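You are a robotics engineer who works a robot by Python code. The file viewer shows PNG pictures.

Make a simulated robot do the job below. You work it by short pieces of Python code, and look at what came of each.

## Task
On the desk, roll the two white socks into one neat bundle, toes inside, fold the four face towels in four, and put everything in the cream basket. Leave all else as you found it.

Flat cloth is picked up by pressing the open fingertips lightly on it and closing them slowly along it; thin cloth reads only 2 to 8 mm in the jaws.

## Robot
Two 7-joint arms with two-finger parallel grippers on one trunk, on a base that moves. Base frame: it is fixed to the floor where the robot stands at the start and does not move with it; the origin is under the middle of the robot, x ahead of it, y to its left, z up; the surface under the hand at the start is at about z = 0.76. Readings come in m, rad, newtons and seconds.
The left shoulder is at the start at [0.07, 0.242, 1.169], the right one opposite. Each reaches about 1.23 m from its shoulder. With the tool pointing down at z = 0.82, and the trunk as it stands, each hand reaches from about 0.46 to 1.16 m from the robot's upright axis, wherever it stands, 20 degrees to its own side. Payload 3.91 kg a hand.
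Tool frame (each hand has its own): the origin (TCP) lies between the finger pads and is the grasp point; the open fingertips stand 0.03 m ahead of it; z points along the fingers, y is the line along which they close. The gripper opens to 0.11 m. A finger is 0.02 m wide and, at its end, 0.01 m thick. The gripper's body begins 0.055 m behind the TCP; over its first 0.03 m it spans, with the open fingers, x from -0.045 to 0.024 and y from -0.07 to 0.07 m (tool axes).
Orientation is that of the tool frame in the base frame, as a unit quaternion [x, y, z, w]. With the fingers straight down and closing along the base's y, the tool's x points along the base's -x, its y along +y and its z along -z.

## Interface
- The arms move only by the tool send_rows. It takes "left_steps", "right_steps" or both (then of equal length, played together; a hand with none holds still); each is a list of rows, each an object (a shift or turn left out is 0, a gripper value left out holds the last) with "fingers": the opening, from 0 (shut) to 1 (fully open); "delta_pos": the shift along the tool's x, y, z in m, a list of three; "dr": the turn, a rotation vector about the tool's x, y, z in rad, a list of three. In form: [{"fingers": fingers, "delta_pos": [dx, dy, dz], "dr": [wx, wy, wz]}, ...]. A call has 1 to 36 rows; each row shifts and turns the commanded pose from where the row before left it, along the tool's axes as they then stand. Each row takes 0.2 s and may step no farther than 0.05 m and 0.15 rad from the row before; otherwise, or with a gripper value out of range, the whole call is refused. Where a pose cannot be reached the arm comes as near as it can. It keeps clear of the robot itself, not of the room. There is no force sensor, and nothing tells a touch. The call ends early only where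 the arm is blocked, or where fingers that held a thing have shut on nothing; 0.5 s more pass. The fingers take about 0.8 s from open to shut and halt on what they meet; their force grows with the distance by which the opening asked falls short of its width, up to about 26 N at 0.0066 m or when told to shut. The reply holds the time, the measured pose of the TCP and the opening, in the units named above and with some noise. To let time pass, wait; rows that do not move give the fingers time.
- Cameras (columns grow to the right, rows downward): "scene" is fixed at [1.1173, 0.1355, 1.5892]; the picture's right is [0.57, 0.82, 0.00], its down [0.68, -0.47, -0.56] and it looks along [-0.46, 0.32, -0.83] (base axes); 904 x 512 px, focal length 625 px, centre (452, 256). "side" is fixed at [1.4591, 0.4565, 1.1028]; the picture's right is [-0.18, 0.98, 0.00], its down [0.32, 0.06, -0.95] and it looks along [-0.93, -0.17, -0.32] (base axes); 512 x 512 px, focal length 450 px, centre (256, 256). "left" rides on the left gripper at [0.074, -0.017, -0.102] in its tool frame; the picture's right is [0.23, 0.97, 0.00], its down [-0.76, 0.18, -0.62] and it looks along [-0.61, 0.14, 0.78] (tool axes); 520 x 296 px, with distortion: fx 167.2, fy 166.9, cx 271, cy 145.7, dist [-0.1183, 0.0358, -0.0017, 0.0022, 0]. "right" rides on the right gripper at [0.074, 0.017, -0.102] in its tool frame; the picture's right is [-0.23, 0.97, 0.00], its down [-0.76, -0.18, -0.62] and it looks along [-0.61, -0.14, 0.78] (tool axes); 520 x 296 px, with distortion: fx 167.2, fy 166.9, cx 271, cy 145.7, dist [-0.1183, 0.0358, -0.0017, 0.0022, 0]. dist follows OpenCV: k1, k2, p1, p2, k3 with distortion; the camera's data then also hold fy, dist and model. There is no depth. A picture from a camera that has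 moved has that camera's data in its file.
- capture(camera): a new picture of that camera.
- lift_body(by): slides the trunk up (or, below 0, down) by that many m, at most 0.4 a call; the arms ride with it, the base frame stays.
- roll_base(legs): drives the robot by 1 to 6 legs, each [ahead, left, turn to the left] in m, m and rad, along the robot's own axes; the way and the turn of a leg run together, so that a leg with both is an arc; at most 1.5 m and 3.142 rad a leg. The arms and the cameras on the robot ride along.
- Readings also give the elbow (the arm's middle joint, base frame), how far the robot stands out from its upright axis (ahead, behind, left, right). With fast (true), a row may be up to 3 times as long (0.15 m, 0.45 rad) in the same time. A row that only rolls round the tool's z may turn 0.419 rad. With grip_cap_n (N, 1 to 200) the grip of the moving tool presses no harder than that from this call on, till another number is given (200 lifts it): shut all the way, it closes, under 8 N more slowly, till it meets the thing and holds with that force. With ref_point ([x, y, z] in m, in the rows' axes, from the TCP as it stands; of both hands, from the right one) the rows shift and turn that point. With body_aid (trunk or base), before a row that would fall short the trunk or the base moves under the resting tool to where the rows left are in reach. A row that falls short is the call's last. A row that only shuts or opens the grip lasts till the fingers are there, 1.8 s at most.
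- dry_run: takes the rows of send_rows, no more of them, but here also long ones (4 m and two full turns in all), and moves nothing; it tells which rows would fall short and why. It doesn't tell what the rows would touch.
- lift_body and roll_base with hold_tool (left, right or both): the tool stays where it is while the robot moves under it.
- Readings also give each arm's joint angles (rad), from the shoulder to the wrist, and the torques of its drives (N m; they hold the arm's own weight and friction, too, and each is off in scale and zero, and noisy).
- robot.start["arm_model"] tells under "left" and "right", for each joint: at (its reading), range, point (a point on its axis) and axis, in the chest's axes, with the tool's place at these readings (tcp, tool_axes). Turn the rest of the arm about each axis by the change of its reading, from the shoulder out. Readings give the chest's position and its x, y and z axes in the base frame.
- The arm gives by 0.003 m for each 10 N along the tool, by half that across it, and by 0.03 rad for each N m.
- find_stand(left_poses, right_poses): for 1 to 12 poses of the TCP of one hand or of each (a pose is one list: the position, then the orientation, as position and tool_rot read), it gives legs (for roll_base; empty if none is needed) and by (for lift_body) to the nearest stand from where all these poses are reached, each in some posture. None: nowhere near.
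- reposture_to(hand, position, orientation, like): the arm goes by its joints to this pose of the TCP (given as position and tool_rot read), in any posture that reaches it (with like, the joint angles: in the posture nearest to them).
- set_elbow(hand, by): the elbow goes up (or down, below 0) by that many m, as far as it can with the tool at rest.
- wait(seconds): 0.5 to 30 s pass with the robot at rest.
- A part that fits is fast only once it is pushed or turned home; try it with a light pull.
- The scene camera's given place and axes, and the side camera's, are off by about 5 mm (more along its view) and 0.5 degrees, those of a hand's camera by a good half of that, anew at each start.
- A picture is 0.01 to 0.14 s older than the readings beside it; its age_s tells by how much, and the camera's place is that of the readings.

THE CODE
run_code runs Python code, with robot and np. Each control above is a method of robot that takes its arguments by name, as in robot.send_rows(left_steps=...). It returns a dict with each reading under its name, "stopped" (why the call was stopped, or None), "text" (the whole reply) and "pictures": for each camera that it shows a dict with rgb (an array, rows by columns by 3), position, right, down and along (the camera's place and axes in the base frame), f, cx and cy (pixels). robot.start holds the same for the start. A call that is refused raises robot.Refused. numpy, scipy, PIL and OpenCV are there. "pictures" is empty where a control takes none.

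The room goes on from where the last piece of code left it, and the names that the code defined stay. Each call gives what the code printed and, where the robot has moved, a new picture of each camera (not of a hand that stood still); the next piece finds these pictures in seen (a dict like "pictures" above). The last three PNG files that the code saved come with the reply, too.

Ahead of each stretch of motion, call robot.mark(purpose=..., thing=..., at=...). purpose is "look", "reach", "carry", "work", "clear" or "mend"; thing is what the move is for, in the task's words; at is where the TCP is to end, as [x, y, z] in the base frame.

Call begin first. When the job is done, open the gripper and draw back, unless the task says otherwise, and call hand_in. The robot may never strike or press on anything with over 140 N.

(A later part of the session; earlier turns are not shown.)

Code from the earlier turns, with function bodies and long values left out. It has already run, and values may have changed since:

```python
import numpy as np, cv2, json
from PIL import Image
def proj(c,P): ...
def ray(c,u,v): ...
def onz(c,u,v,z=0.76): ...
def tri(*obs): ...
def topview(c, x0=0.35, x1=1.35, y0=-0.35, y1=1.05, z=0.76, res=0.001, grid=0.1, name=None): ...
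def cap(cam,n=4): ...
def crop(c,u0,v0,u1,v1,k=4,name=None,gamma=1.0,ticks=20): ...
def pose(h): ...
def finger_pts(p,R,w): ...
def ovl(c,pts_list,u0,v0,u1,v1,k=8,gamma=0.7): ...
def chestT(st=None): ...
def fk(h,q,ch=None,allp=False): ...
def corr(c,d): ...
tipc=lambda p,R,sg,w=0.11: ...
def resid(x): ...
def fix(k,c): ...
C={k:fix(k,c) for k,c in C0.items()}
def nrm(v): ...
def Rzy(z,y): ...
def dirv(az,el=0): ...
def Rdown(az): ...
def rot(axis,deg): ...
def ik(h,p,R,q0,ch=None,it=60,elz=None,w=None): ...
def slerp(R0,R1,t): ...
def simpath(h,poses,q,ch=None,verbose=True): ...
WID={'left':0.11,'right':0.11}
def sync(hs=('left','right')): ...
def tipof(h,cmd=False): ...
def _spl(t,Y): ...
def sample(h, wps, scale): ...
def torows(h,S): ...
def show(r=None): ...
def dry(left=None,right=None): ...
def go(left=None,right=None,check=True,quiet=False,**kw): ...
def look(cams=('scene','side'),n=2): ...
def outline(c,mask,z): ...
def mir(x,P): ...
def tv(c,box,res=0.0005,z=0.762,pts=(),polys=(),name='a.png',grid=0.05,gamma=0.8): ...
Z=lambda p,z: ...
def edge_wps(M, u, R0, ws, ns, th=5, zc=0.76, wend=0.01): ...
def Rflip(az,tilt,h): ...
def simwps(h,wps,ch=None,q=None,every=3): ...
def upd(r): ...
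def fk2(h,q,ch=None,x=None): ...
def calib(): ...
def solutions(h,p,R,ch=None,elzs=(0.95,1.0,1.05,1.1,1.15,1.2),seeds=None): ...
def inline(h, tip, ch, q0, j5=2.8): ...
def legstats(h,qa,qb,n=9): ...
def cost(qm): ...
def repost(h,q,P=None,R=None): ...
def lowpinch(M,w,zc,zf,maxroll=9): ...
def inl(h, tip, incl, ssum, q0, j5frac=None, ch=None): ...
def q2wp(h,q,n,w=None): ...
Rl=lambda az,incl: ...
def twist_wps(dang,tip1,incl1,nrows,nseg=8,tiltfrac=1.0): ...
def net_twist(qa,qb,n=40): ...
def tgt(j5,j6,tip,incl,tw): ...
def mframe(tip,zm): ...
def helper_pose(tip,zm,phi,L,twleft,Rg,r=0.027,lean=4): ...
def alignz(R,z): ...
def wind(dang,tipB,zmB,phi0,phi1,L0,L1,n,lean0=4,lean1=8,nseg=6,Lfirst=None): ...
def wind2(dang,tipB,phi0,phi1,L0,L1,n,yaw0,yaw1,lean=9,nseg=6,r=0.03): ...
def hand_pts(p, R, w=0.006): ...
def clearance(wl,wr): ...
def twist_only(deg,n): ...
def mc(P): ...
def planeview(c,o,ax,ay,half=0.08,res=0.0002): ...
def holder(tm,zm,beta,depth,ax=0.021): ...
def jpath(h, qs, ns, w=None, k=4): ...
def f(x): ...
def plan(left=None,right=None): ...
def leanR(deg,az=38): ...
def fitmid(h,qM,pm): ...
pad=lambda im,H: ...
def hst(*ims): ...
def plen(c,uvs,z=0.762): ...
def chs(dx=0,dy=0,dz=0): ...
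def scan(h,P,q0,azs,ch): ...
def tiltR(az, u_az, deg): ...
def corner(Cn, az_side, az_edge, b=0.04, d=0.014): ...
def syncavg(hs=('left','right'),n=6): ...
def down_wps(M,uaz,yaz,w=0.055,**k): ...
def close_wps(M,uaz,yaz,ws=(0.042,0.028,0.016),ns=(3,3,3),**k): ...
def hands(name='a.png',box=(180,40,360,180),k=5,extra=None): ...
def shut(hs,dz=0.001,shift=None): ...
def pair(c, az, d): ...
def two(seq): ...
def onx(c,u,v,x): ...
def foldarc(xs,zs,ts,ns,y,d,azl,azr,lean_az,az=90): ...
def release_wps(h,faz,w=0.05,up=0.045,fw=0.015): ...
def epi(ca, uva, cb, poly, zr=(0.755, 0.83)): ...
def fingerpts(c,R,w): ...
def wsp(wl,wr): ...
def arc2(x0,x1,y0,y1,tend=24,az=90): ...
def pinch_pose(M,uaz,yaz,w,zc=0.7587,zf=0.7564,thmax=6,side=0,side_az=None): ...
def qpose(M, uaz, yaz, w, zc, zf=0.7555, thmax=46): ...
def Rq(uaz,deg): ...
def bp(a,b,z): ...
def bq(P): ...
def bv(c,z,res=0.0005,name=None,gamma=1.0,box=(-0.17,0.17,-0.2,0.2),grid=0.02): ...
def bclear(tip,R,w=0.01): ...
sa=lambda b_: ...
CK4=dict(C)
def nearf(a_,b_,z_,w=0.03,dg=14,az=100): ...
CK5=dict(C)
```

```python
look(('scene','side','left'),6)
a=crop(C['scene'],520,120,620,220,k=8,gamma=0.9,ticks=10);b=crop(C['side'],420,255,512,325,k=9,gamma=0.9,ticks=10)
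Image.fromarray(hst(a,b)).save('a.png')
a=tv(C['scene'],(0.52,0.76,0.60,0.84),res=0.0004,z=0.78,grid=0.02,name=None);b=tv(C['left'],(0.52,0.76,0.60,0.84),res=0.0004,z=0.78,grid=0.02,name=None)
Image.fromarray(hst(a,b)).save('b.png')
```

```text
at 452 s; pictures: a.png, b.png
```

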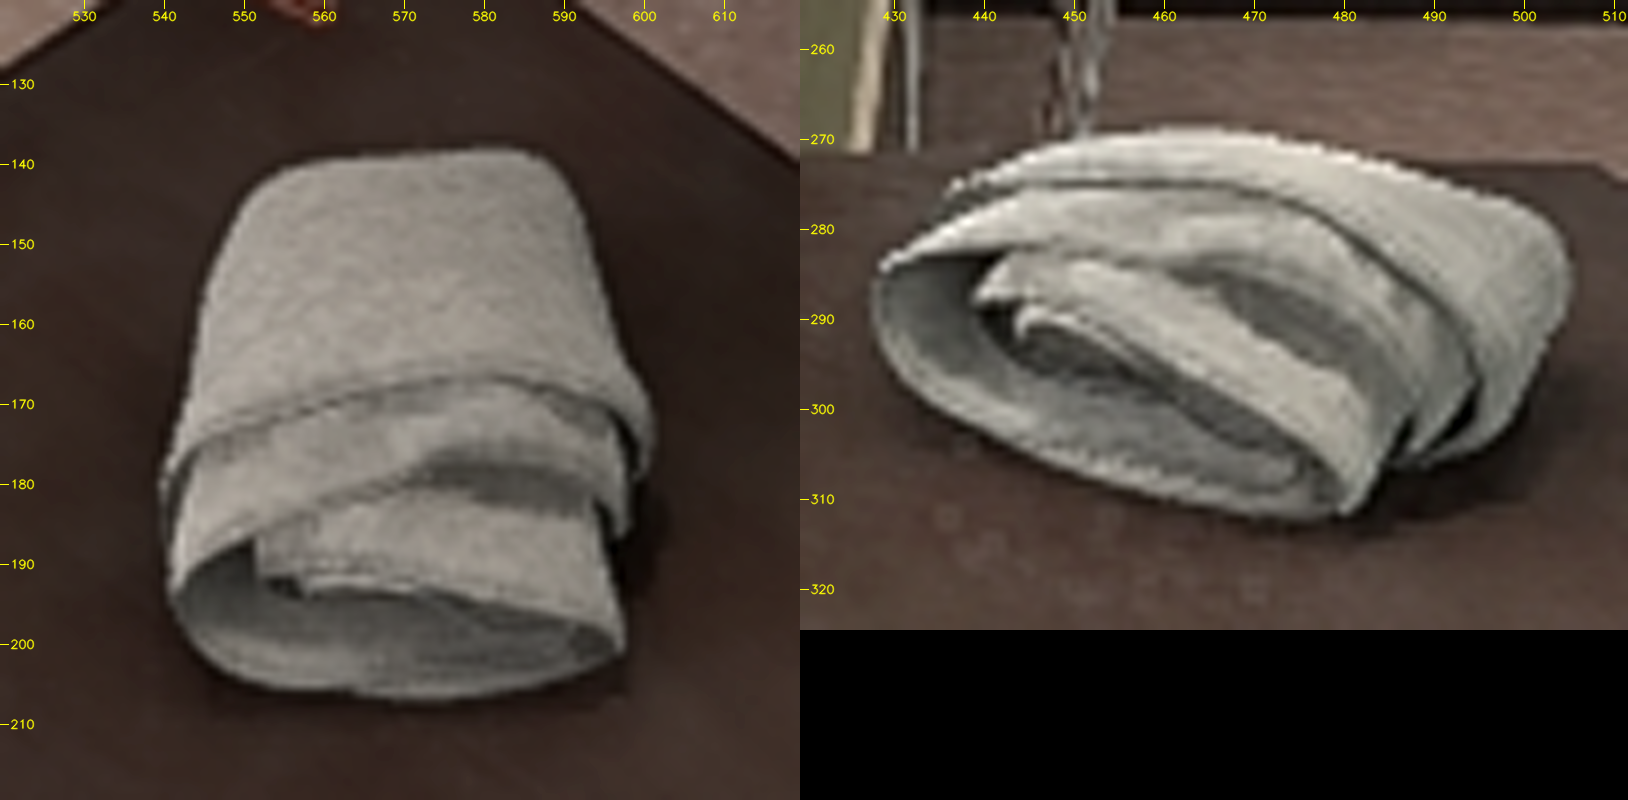

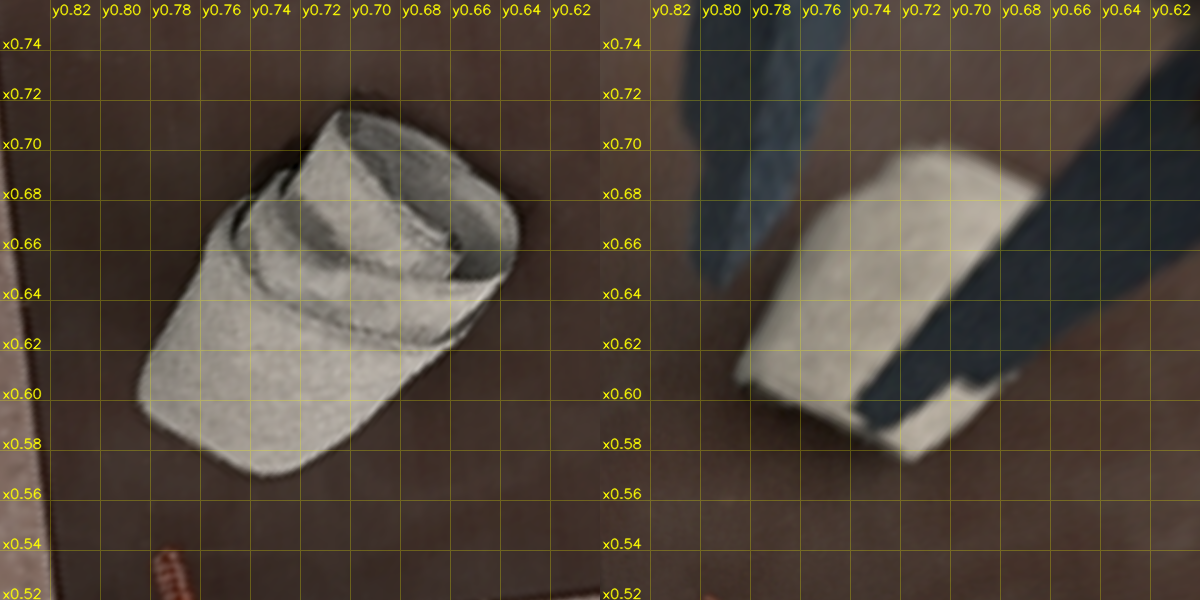

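```python
sync()
AX=dirv(141);LT=dirv(51)
RL=tiltR(58,-39,12);RR=tiltR(231,141,12)
PL=np.array([0.593,0.751,0.7635])+AX*0.016
PR0=np.array([0.686,0.669,0.7635])-AX*0.026;PR1=PR0+AX*0.056
p=tipof('right',True)
wr=[(2,p+[0,0,0.035],None,0.03),(4,bp(0,0.0,0.985),Rq(112,10),0.05),(10,[0.77,0.25,0.97],Rdown(175),0.05),(9,PR0-AX*0.03+[0,0,0.08],RR,0.05),(3,PR0-AX*0.004+[0,0,0.022],RR,0.05)]
wl=[(18,None,None,None),(7,PL+AX*0.012+[0,0,0.065],RL,0.04),(3,PL+AX*0.004+[0,0,0.022],RL,0.04)]
simwps('right',wr+[(3,PR0,RR,0.05),(5,PR1,RR,0.05)],every=6);simwps('left',wl+[(3,PL,RL,0.04),(5,PL,RL,0.04)],every=9)
print(clearance(wl+[(3,PL,RL,0.04),(5,PL,RL,0.04)],wr+[(3,PR0,RR,0.05),(5,PR1,RR,0.05)])[-12:])
dry(wl,wr)
```

```text
right 5 [ 0.81 -0.25  1.01] [ 1.67  1.45 -1.97  1.39  1.47 -1.19 -0.39] err 0.000 elb [ 0.32 -0.15  1.35]
right 11 [0.79 0.04 1.01] [ 1.67  1.41 -1.98  1.89  1.4  -1.25 -0.48] err 0.000 elb [ 0.34 -0.15  1.35]
right 17 [0.76 0.35 0.99] [ 1.6   1.03 -1.98  2.1   1.43 -1.2  -0.65] err 0.000 elb [ 0.53 -0.06  1.35]
right 23 [0.74 0.61 0.89] [ 1.43  0.54 -1.96  1.93  1.46 -1.08 -1.04] err 0.000 elb [0.69 0.14 1.27]
right 29 [0.71 0.65 0.8 ] [ 1.31  0.45 -2.01  1.84  1.36 -1.   -1.01] err 0.000 elb [0.7  0.18 1.21]
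right 35 [0.67 0.68 0.79] [ 1.29  0.4  -2.02  1.88  1.29 -1.01 -0.89] err 0.000 elb [0.7  0.21 1.2 ]
left 8 [0.56 0.8  0.91] [ 1.12  1.02 -1.82  2.47 -2.4   1.24 -2.3 ] err 0.000 elb [0.48 1.31 1.21]
left 17 [0.56 0.8  0.91] [ 1.12  1.02 -1.82  2.47 -2.4   1.24 -2.3 ] err 0.000 elb [0.48 1.31 1.21]
left 26 [0.57 0.77 0.83] [ 0.99  0.9  -1.82  2.33 -2.51  1.21 -2.1 ] err 0.000 elb [0.5  1.27 1.15]
left 35 [0.58 0.76 0.79] [ 0.96  0.88 -1.83  2.26 -2.55  1.17 -2.1 ] err 0.000 elb [0.51 1.26 1.14]
[0.153 0.139 0.126 0.118 0.115 0.112 0.11  0.104 0.091 0.077 0.063 0.054]
dry 30 rows: every row is in reach
at 452 s; pictures: scene, side
```

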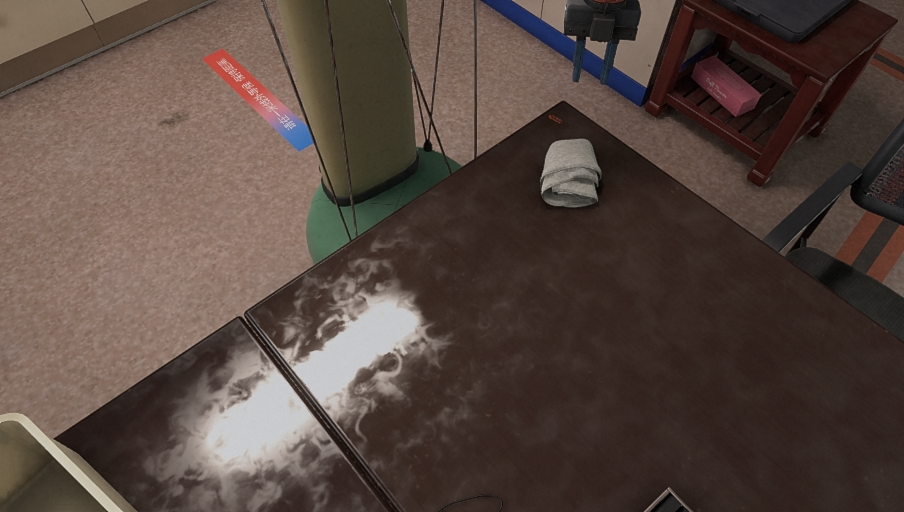

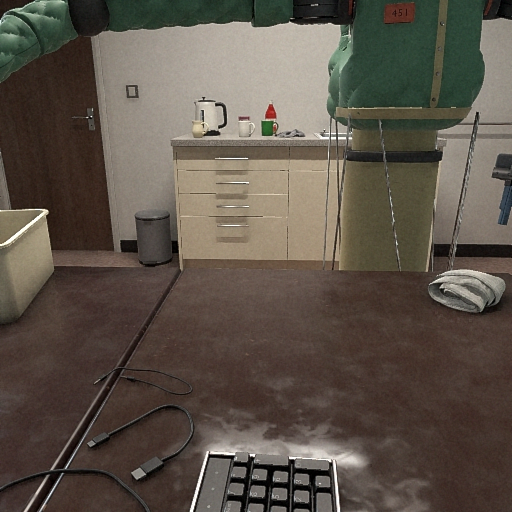

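```python
robot.mark(purpose='reach',thing='sock bundle',at=list(map(float,PR0-0.03*RR[:,2])))
go(wl,wr,check=False,grip_cap_n=200)
look(('scene','side','left','right'),4);CS1=dict(C)
Image.fromarray(hst(crop(C['left'],170,70,370,200,k=4,gamma=0.8,ticks=0),crop(C['right'],170,70,370,200,k=4,gamma=0.8,ticks=0))).save('a.png')
Image.fromarray(hst(*[tv(C[c],(0.52,0.76,0.60,0.84),res=0.0004,z=0.77,grid=0.02,name=None) for c in('left','right')])).save('b.png')
```

```text
left tip [0.5777 0.765  0.7853] err mm [ 0.3  1.4 -0.1] rad 0.003 w 0.0407 q [ 0.98  0.89 -1.82  2.31 -2.52  1.21 -2.1 ] elb [0.5  1.27 1.14] tq [27.  10.2 11.   9.8 -0.2 -0.1  0.3]
right tip [0.7061 0.6498 0.7839] err mm [-3.1 -0.2 -1.6] rad 0.007 w 0.0497 q [ 1.34  0.47 -2.01  1.87  1.37 -1.01 -1.01] elb [0.69 0.18 1.23] tq [42.1  4.   9.4  3.7  0.5  0.2 -0. ]
at 459 s; pictures: scene, right, left, side, a.png, b.png
```

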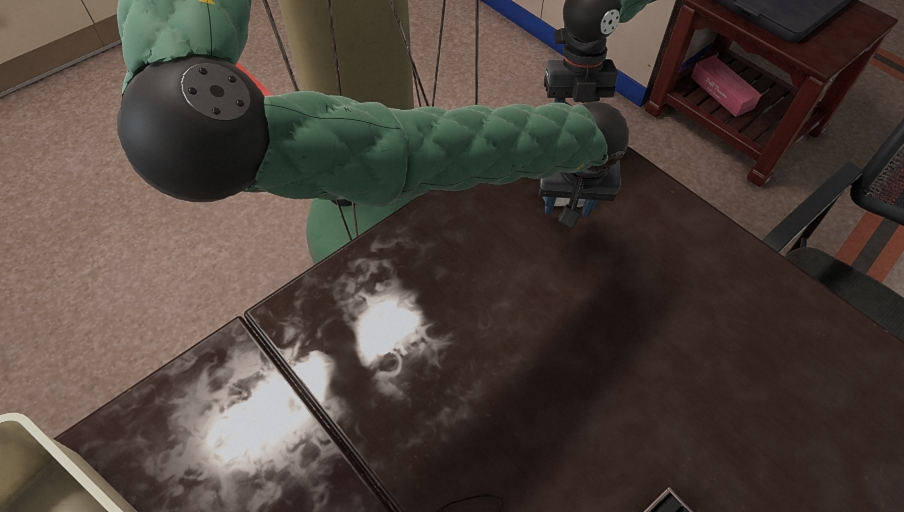

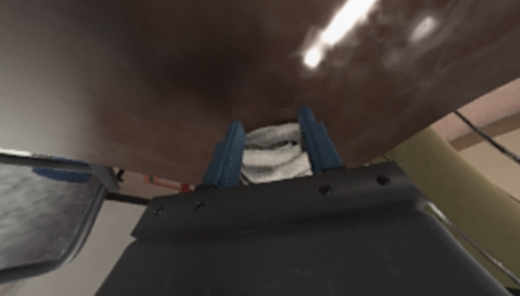

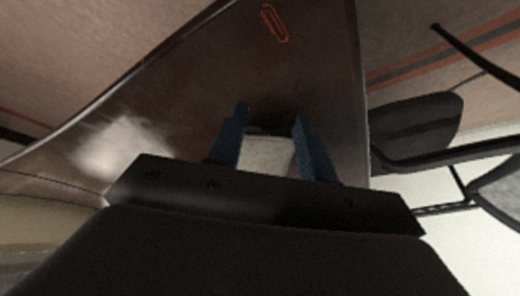

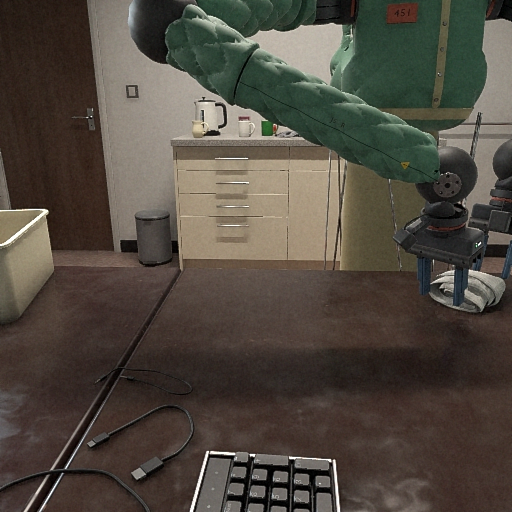

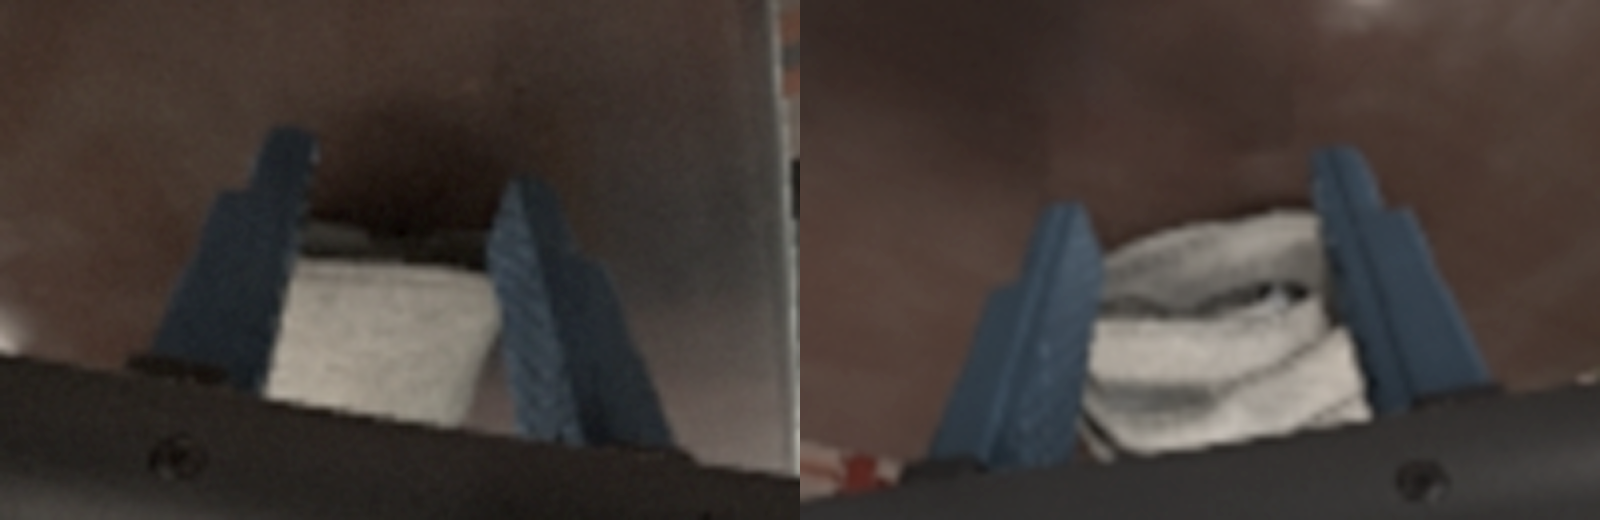

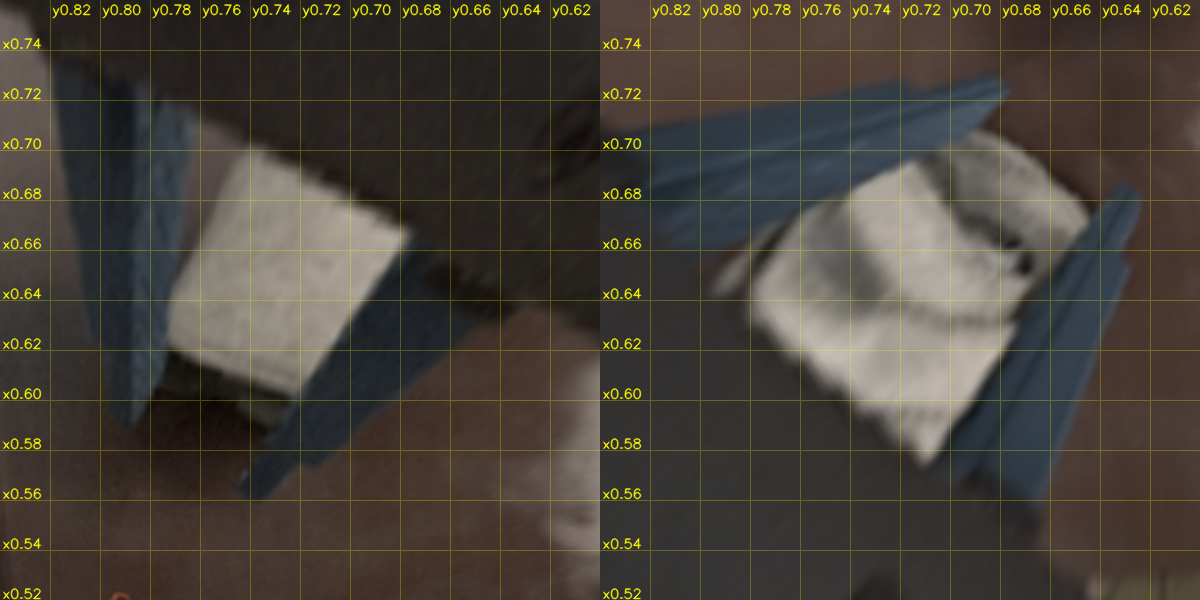

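```python
sync()
PL=np.array([0.593,0.751,0.7625])+AX*0.014-LT*0.004
PR0=np.array([0.686,0.669,0.7622])-AX*0.026;PR1=PR0+AX*0.05
robot.mark(purpose='work',thing='sock bundle',at=list(map(float,PR1-0.03*RR[:,2])))
go([(3,PL,RL,0.04),(8,PL,RL,0.04)],[(3,PR0,RR,0.05),(8,PR1,RR,0.05)],check=False)
look(('scene','side','left','right'),4);CS2=dict(C)
Image.fromarray(hst(crop(C['left'],170,70,370,200,k=4,gamma=0.8,ticks=0),crop(C['right'],170,70,370,200,k=4,gamma=0.8,ticks=0))).save('a.png')
crop(C['side'],410,230,512,330,k=9,gamma=0.8,ticks=10,name='b.png')
```

```text
left tip [0.5799 0.7564 0.7626] err mm [ 0.  -0.2  0.1] rad 0.008 w 0.0407 q [ 0.95  0.86 -1.83  2.26 -2.56  1.19 -2.09] elb [0.5  1.26 1.13] tq [26.8 10.8 12.3 10.6 -0.4  0.   0.5]
right tip [0.6675 0.6838 0.7621] err mm [ 0.2 -0.3 -0.1] rad 0.002 w 0.0497 q [ 1.3   0.41 -2.02  1.88  1.29 -1.   -0.9 ] elb [0.69 0.2  1.21] tq [41.6  4.3  9.6  5.2  0.9  0.3 -0.2]
at 463 s; pictures: scene, right, left, side, a.png, b.png
```

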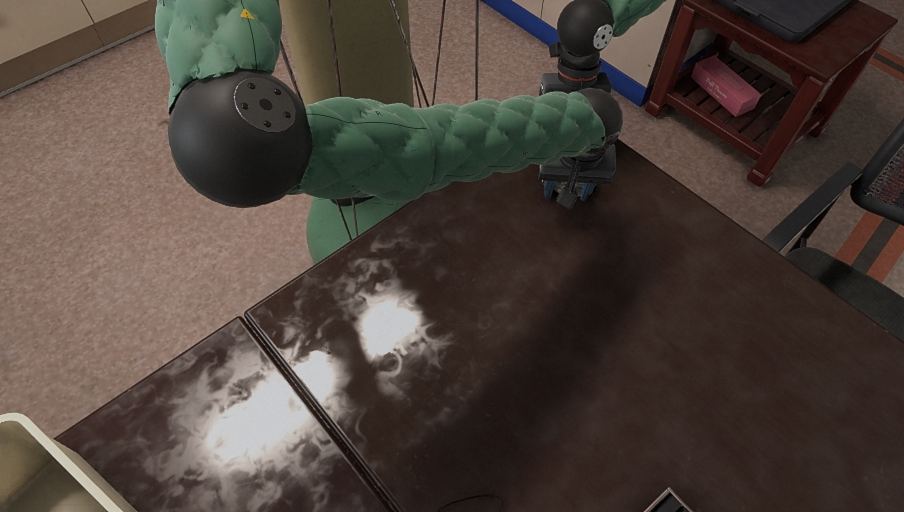

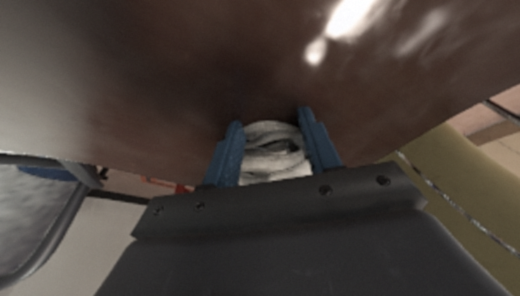

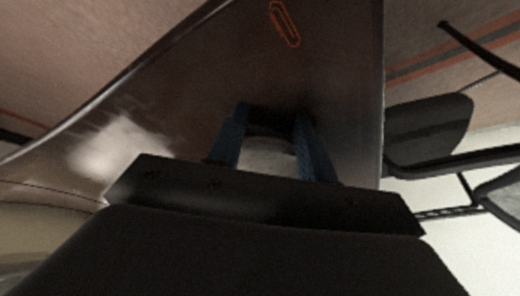

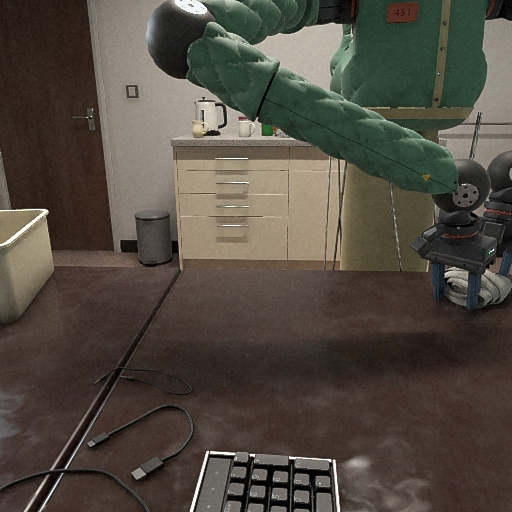

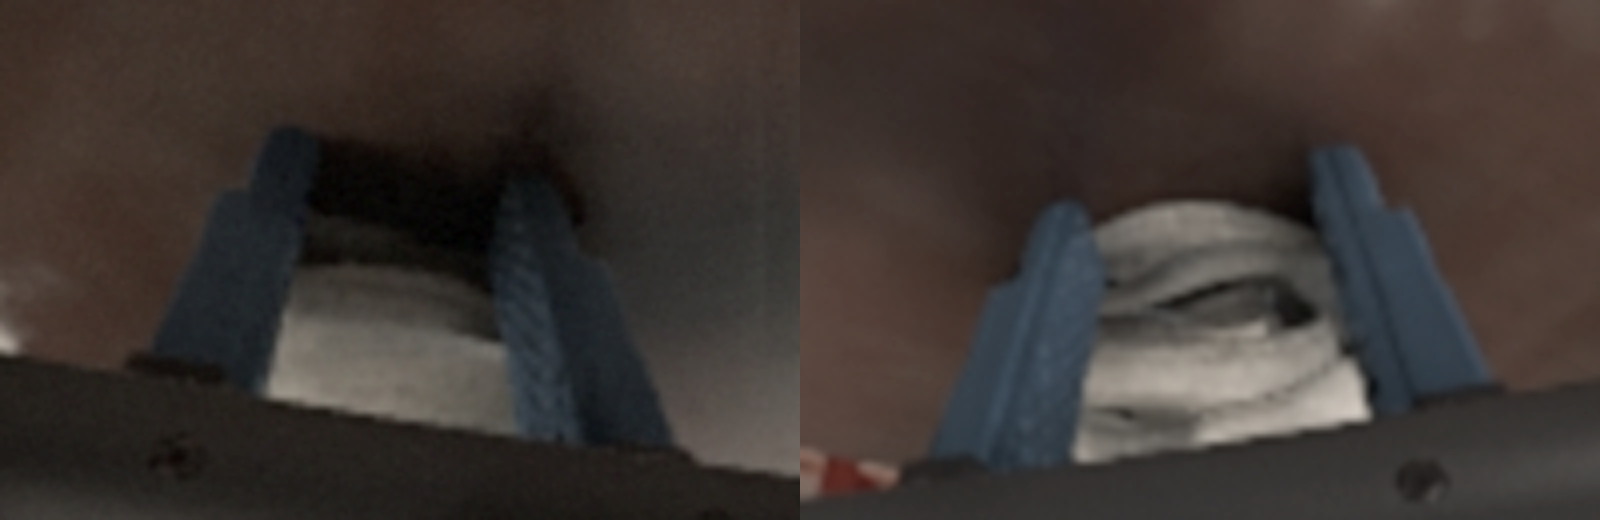

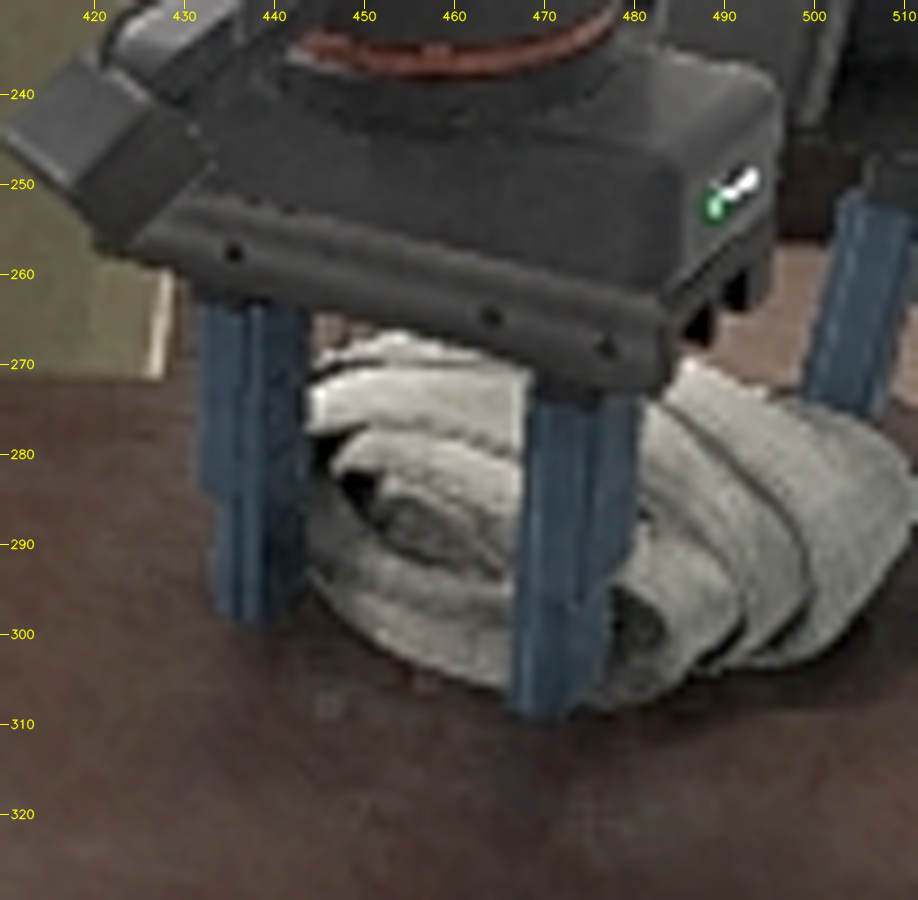

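```python
PR2=PR1+AX*0.012
go(right=[(4,PR2,RR,0.05)],check=False)
look(('scene','side','left','right'),4);CS3=dict(C)
Image.fromarray(np.vstack([hst(crop(S_['left'],190,80,350,190,k=5,gamma=0.6,ticks=0),crop(S_['right'],190,80,350,190,k=5,gamma=0.8,ticks=0)) for S_ in(CS2,CS3)])).save('a.png')
Image.fromarray(hst(*[crop(S_['side'],420,250,512,320,k=9,gamma=0.8,ticks=10) for S_ in(CS2,CS3)])).save('b.png')
```

```text
left tip [0.5792 0.7563 0.7626] err mm [-0.5 -0.3  0.1] rad 0.005 w 0.0377 q [ 0.95  0.86 -1.83  2.26 -2.56  1.19 -2.09] elb [0.5  1.26 1.13] tq [27.4 10.  10.   9.1 -0.4 -0.3  0.4]
right tip [0.6574 0.6915 0.7621] err mm [-0.6 -0.1 -0.1] rad 0.002 w 0.0497 q [ 1.29  0.4  -2.02  1.89  1.28 -1.   -0.88] elb [0.7  0.21 1.2 ] tq [41.   4.   9.8  4.4  0.5  0.4  0.1]
at 464 s; pictures: scene, right, left, side, a.png, b.png
```

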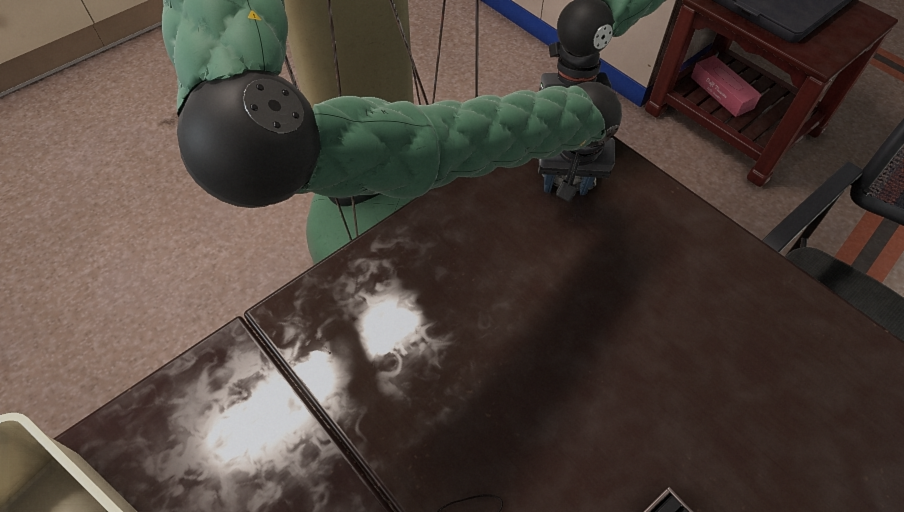

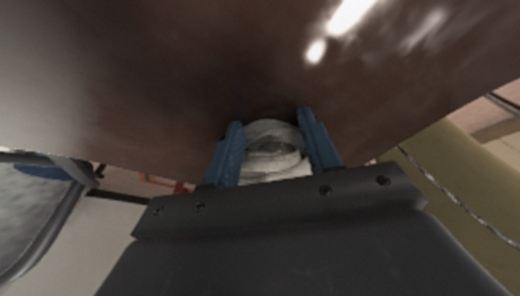

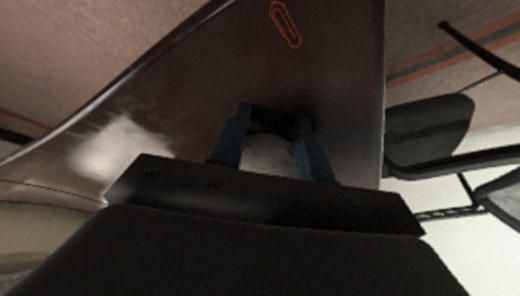

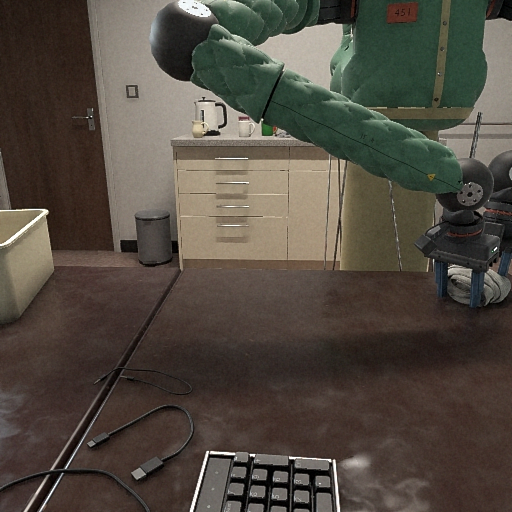

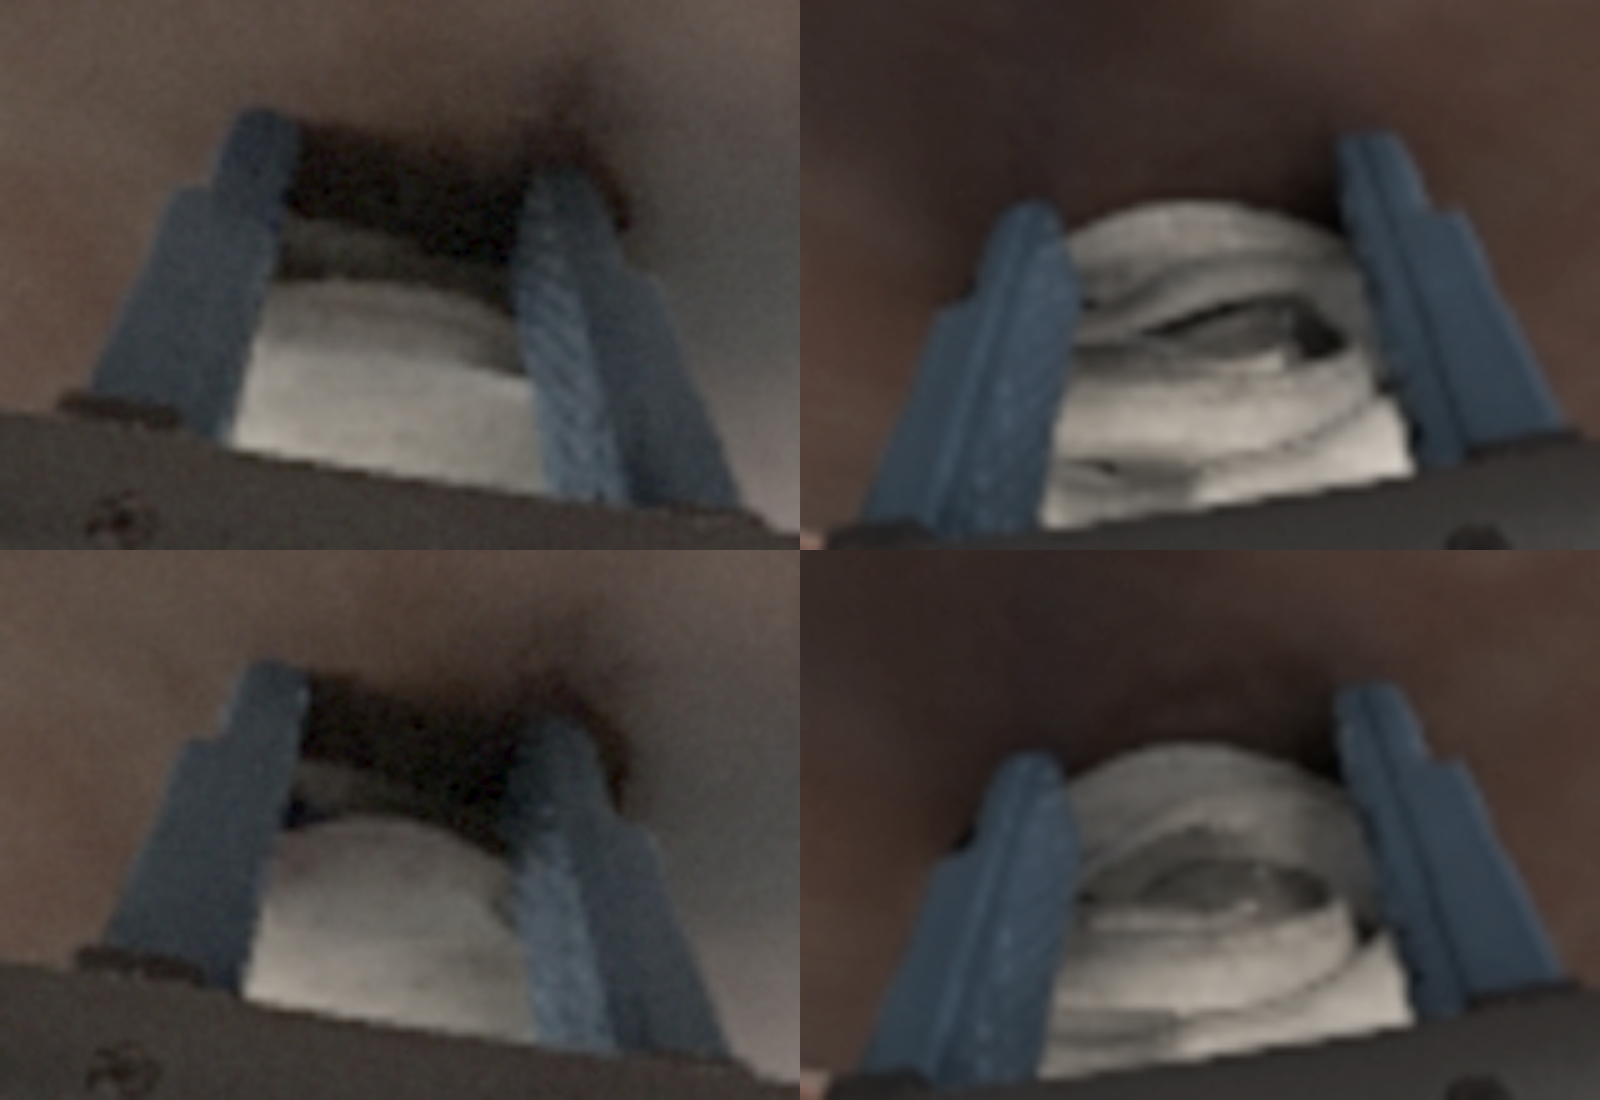

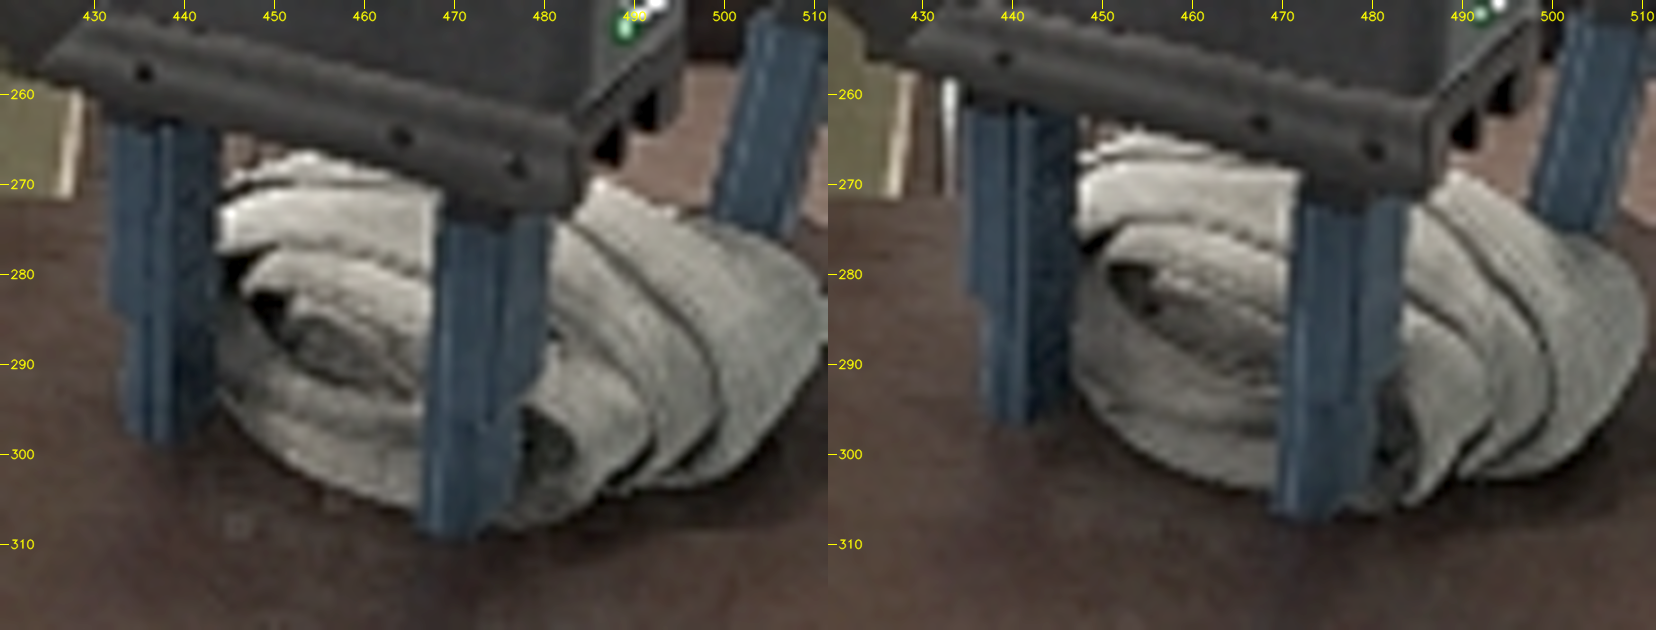

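```python
sync();WID['left']=0.04
robot.mark(purpose='reach',thing='sock bundle',at=[0.635,0.712,0.895])
RG=tiltR(231,141,3)
wl=[(2,PL+AX*0.014+[0,0,0.003],RL,0.04),(3,PL+AX*0.03+[0,0,0.06],RL,0.05),(5,[0.555,0.90,0.875],tiltR(55,-39,12),0.11)]
wr=[(2,PR2-AX*0.022+[0,0,0.003],RR,0.05),(3,PR2-AX*0.03+[0,0,0.06],RR,0.075),(5,[0.64,0.708,0.868],RG,0.11)]
simwps('left',wl);print(clearance(wl,wr))
go(wl,wr)
look(('scene','side','left','right'),4);CS4=dict(C)
Image.fromarray(hst(crop(C['right'],200,20,350,150,k=6,gamma=0.8,ticks=0),crop(C['side'],420,250,512,320,k=9,gamma=0.8,ticks=10))).save('a.png')
Image.fromarray(hst(*[tv(C[c],(0.52,0.76,0.60,0.84),res=0.0004,z=0.785,grid=0.02,name=None) for c in('left','right')])).save('b.png')
```

```text
left 2 [0.56 0.77 0.81] [ 0.95  0.9  -1.83  2.31 -2.56  1.21 -2.09] err 0.000 elb [0.5  1.28 1.14]
left 5 [0.55 0.79 0.87] [ 1.01  0.98 -1.81  2.42 -2.5   1.25 -2.11] err 0.000 elb [0.49 1.3  1.17]
left 8 [0.55 0.88 0.9 ] [ 1.08  1.21 -1.83  2.47 -2.42  1.14 -2.31] err 0.000 elb [0.4  1.37 1.24]
left 9 [0.55 0.9  0.9 ] [ 1.1   1.26 -1.83  2.48 -2.39  1.11 -2.37] err 0.000 elb [0.38 1.38 1.26]
[0.064 0.082 0.092 0.1   0.106 0.11  0.115 0.124 0.135 0.14 ]
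dry 10 rows: every row is in reach
left tip [0.5556 0.9007 0.8757] err mm [0.6 1.  0.7] rad 0.010 w 0.1098 q [ 1.1   1.26 -1.82  2.48 -2.38  1.11 -2.38] elb [0.37 1.38 1.26] tq [19.9 12.3 10.1  6.8 -0.2 -0.2  0.4]
right tip [0.6397 0.7075 0.8682] err mm [-0.5 -0.5  0.2] rad 0.006 w 0.1098 q [ 1.44  0.35 -2.    2.07  1.24 -1.18 -0.65] elb [0.72 0.24 1.27] tq [42.   2.1  9.3  4.1  0.6  0.3 -0.2]
at 466 s; pictures: scene, right, left, side, a.png, b.png
```

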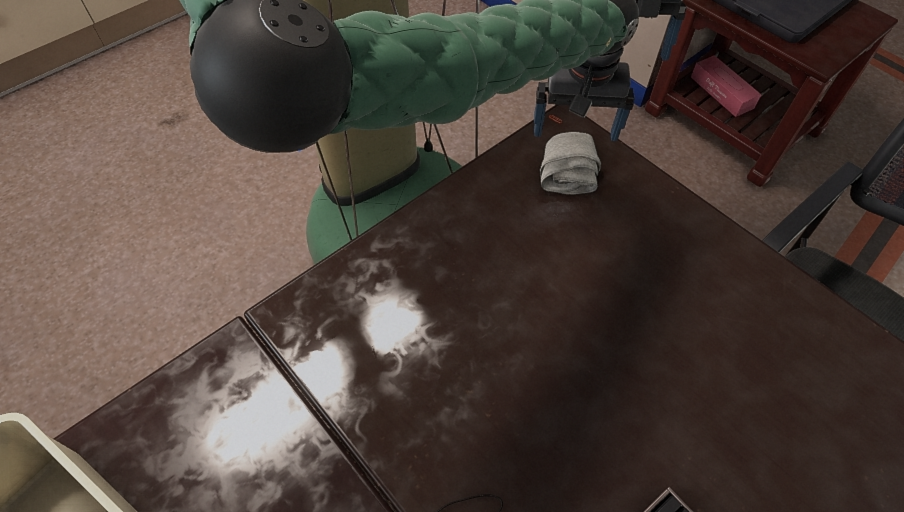

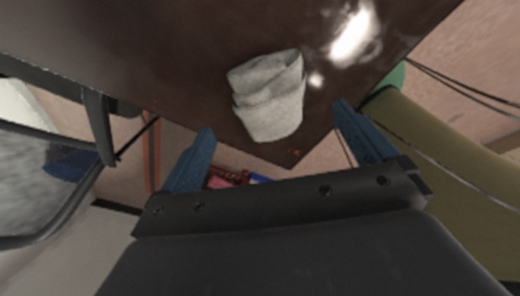

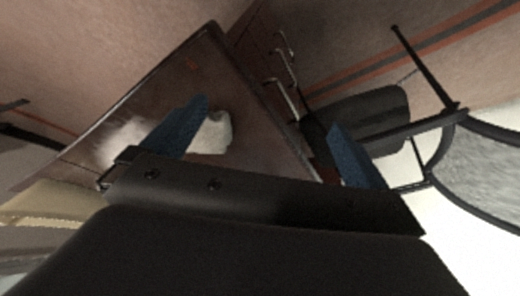

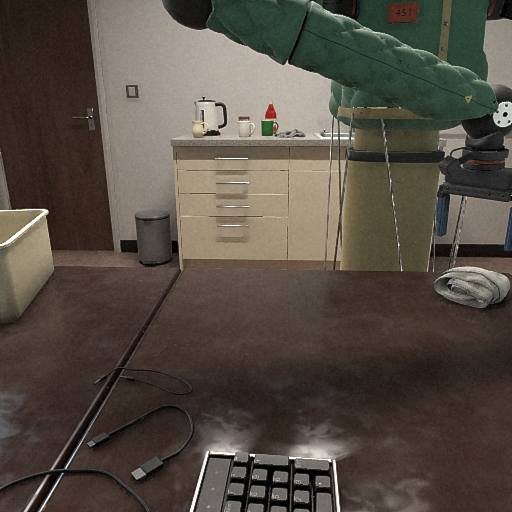

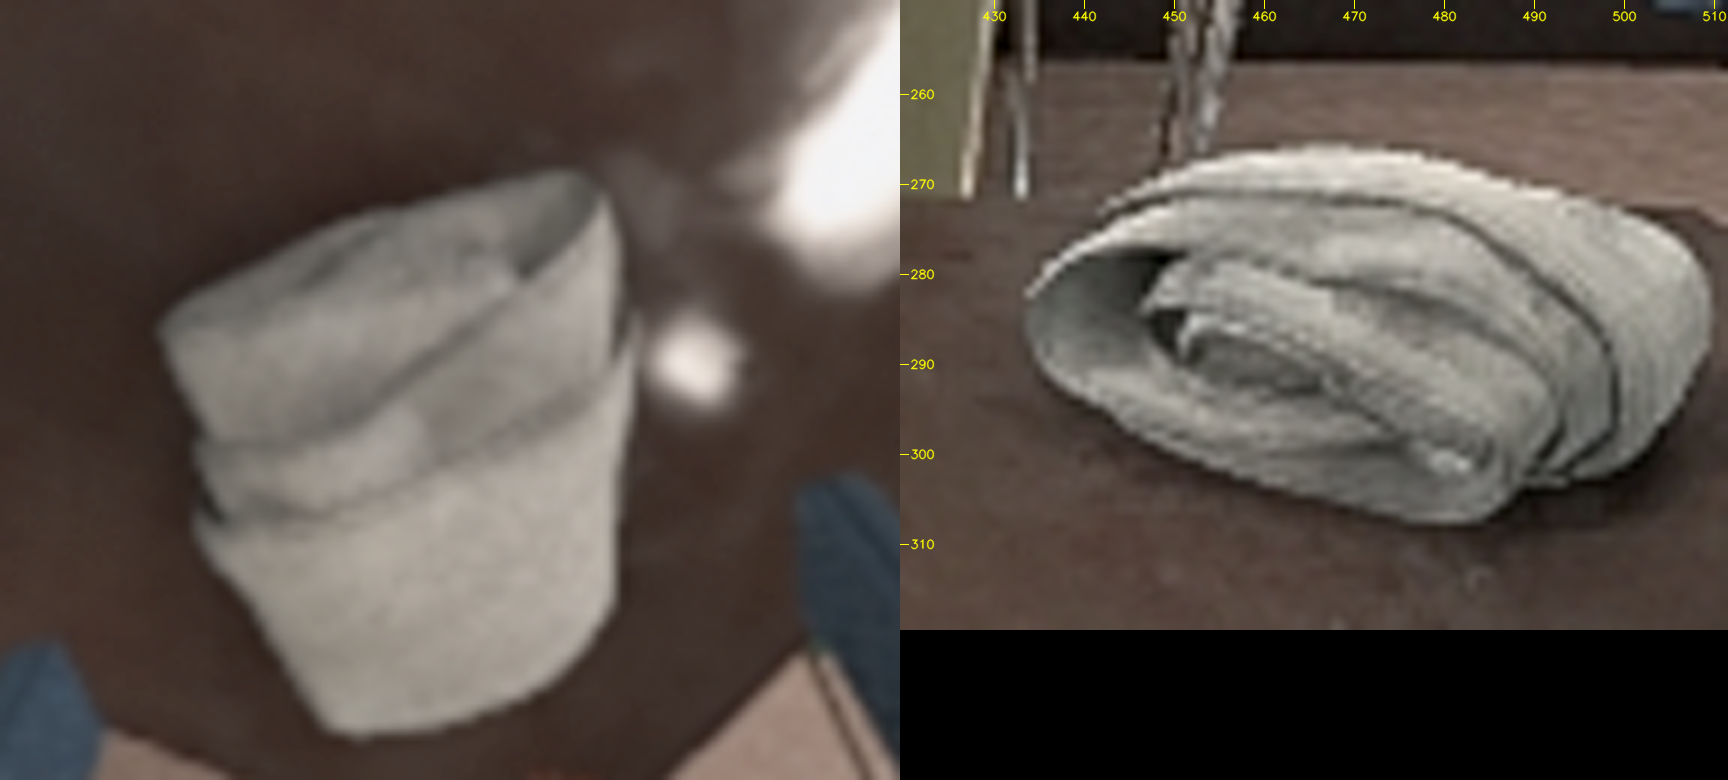

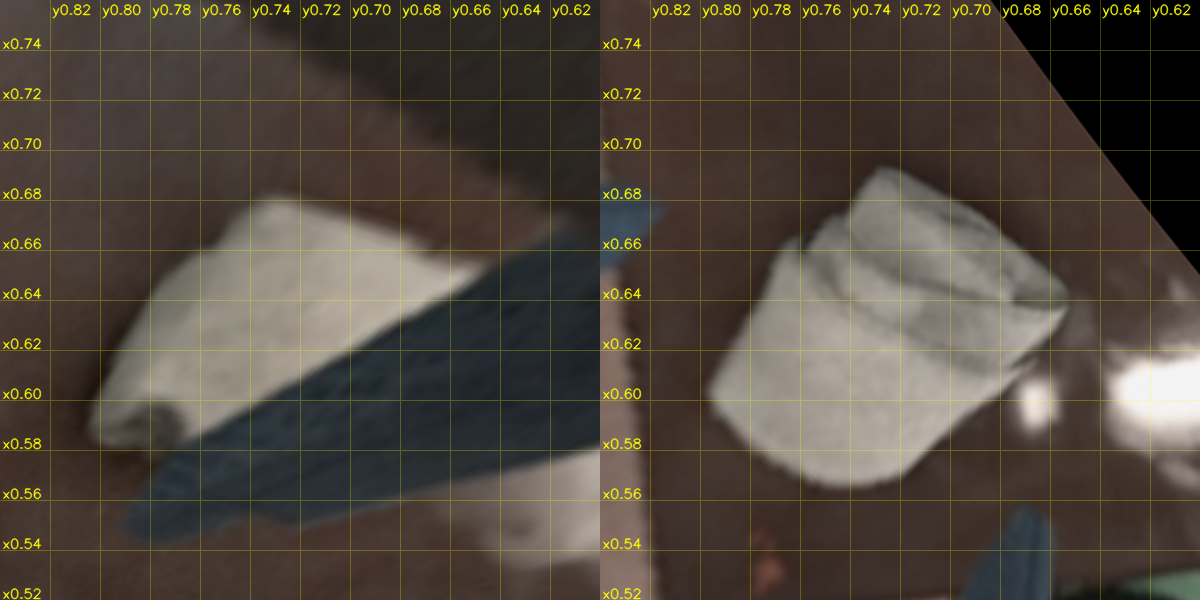

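```python
Gc=np.array([0.616,0.733,0.7635]);RG=Rdown(231)
pts=fingerpts(Gc+[0,0,0.018],RG,0.11)
a=tv(C['scene'],(0.52,0.76,0.60,0.84),res=0.0004,z=0.78,grid=0.02,name=None,pts=pts);b=tv(C['right'],(0.52,0.76,0.60,0.84),res=0.0004,z=0.78,grid=0.02,name=None,pts=pts)
Image.fromarray(hst(a,b)).save('a.png')
crop(C['scene'],520,110,620,210,k=8,gamma=0.9,ticks=10,name='b.png')
```

```text
at 466 s; pictures: a.png, b.png
```

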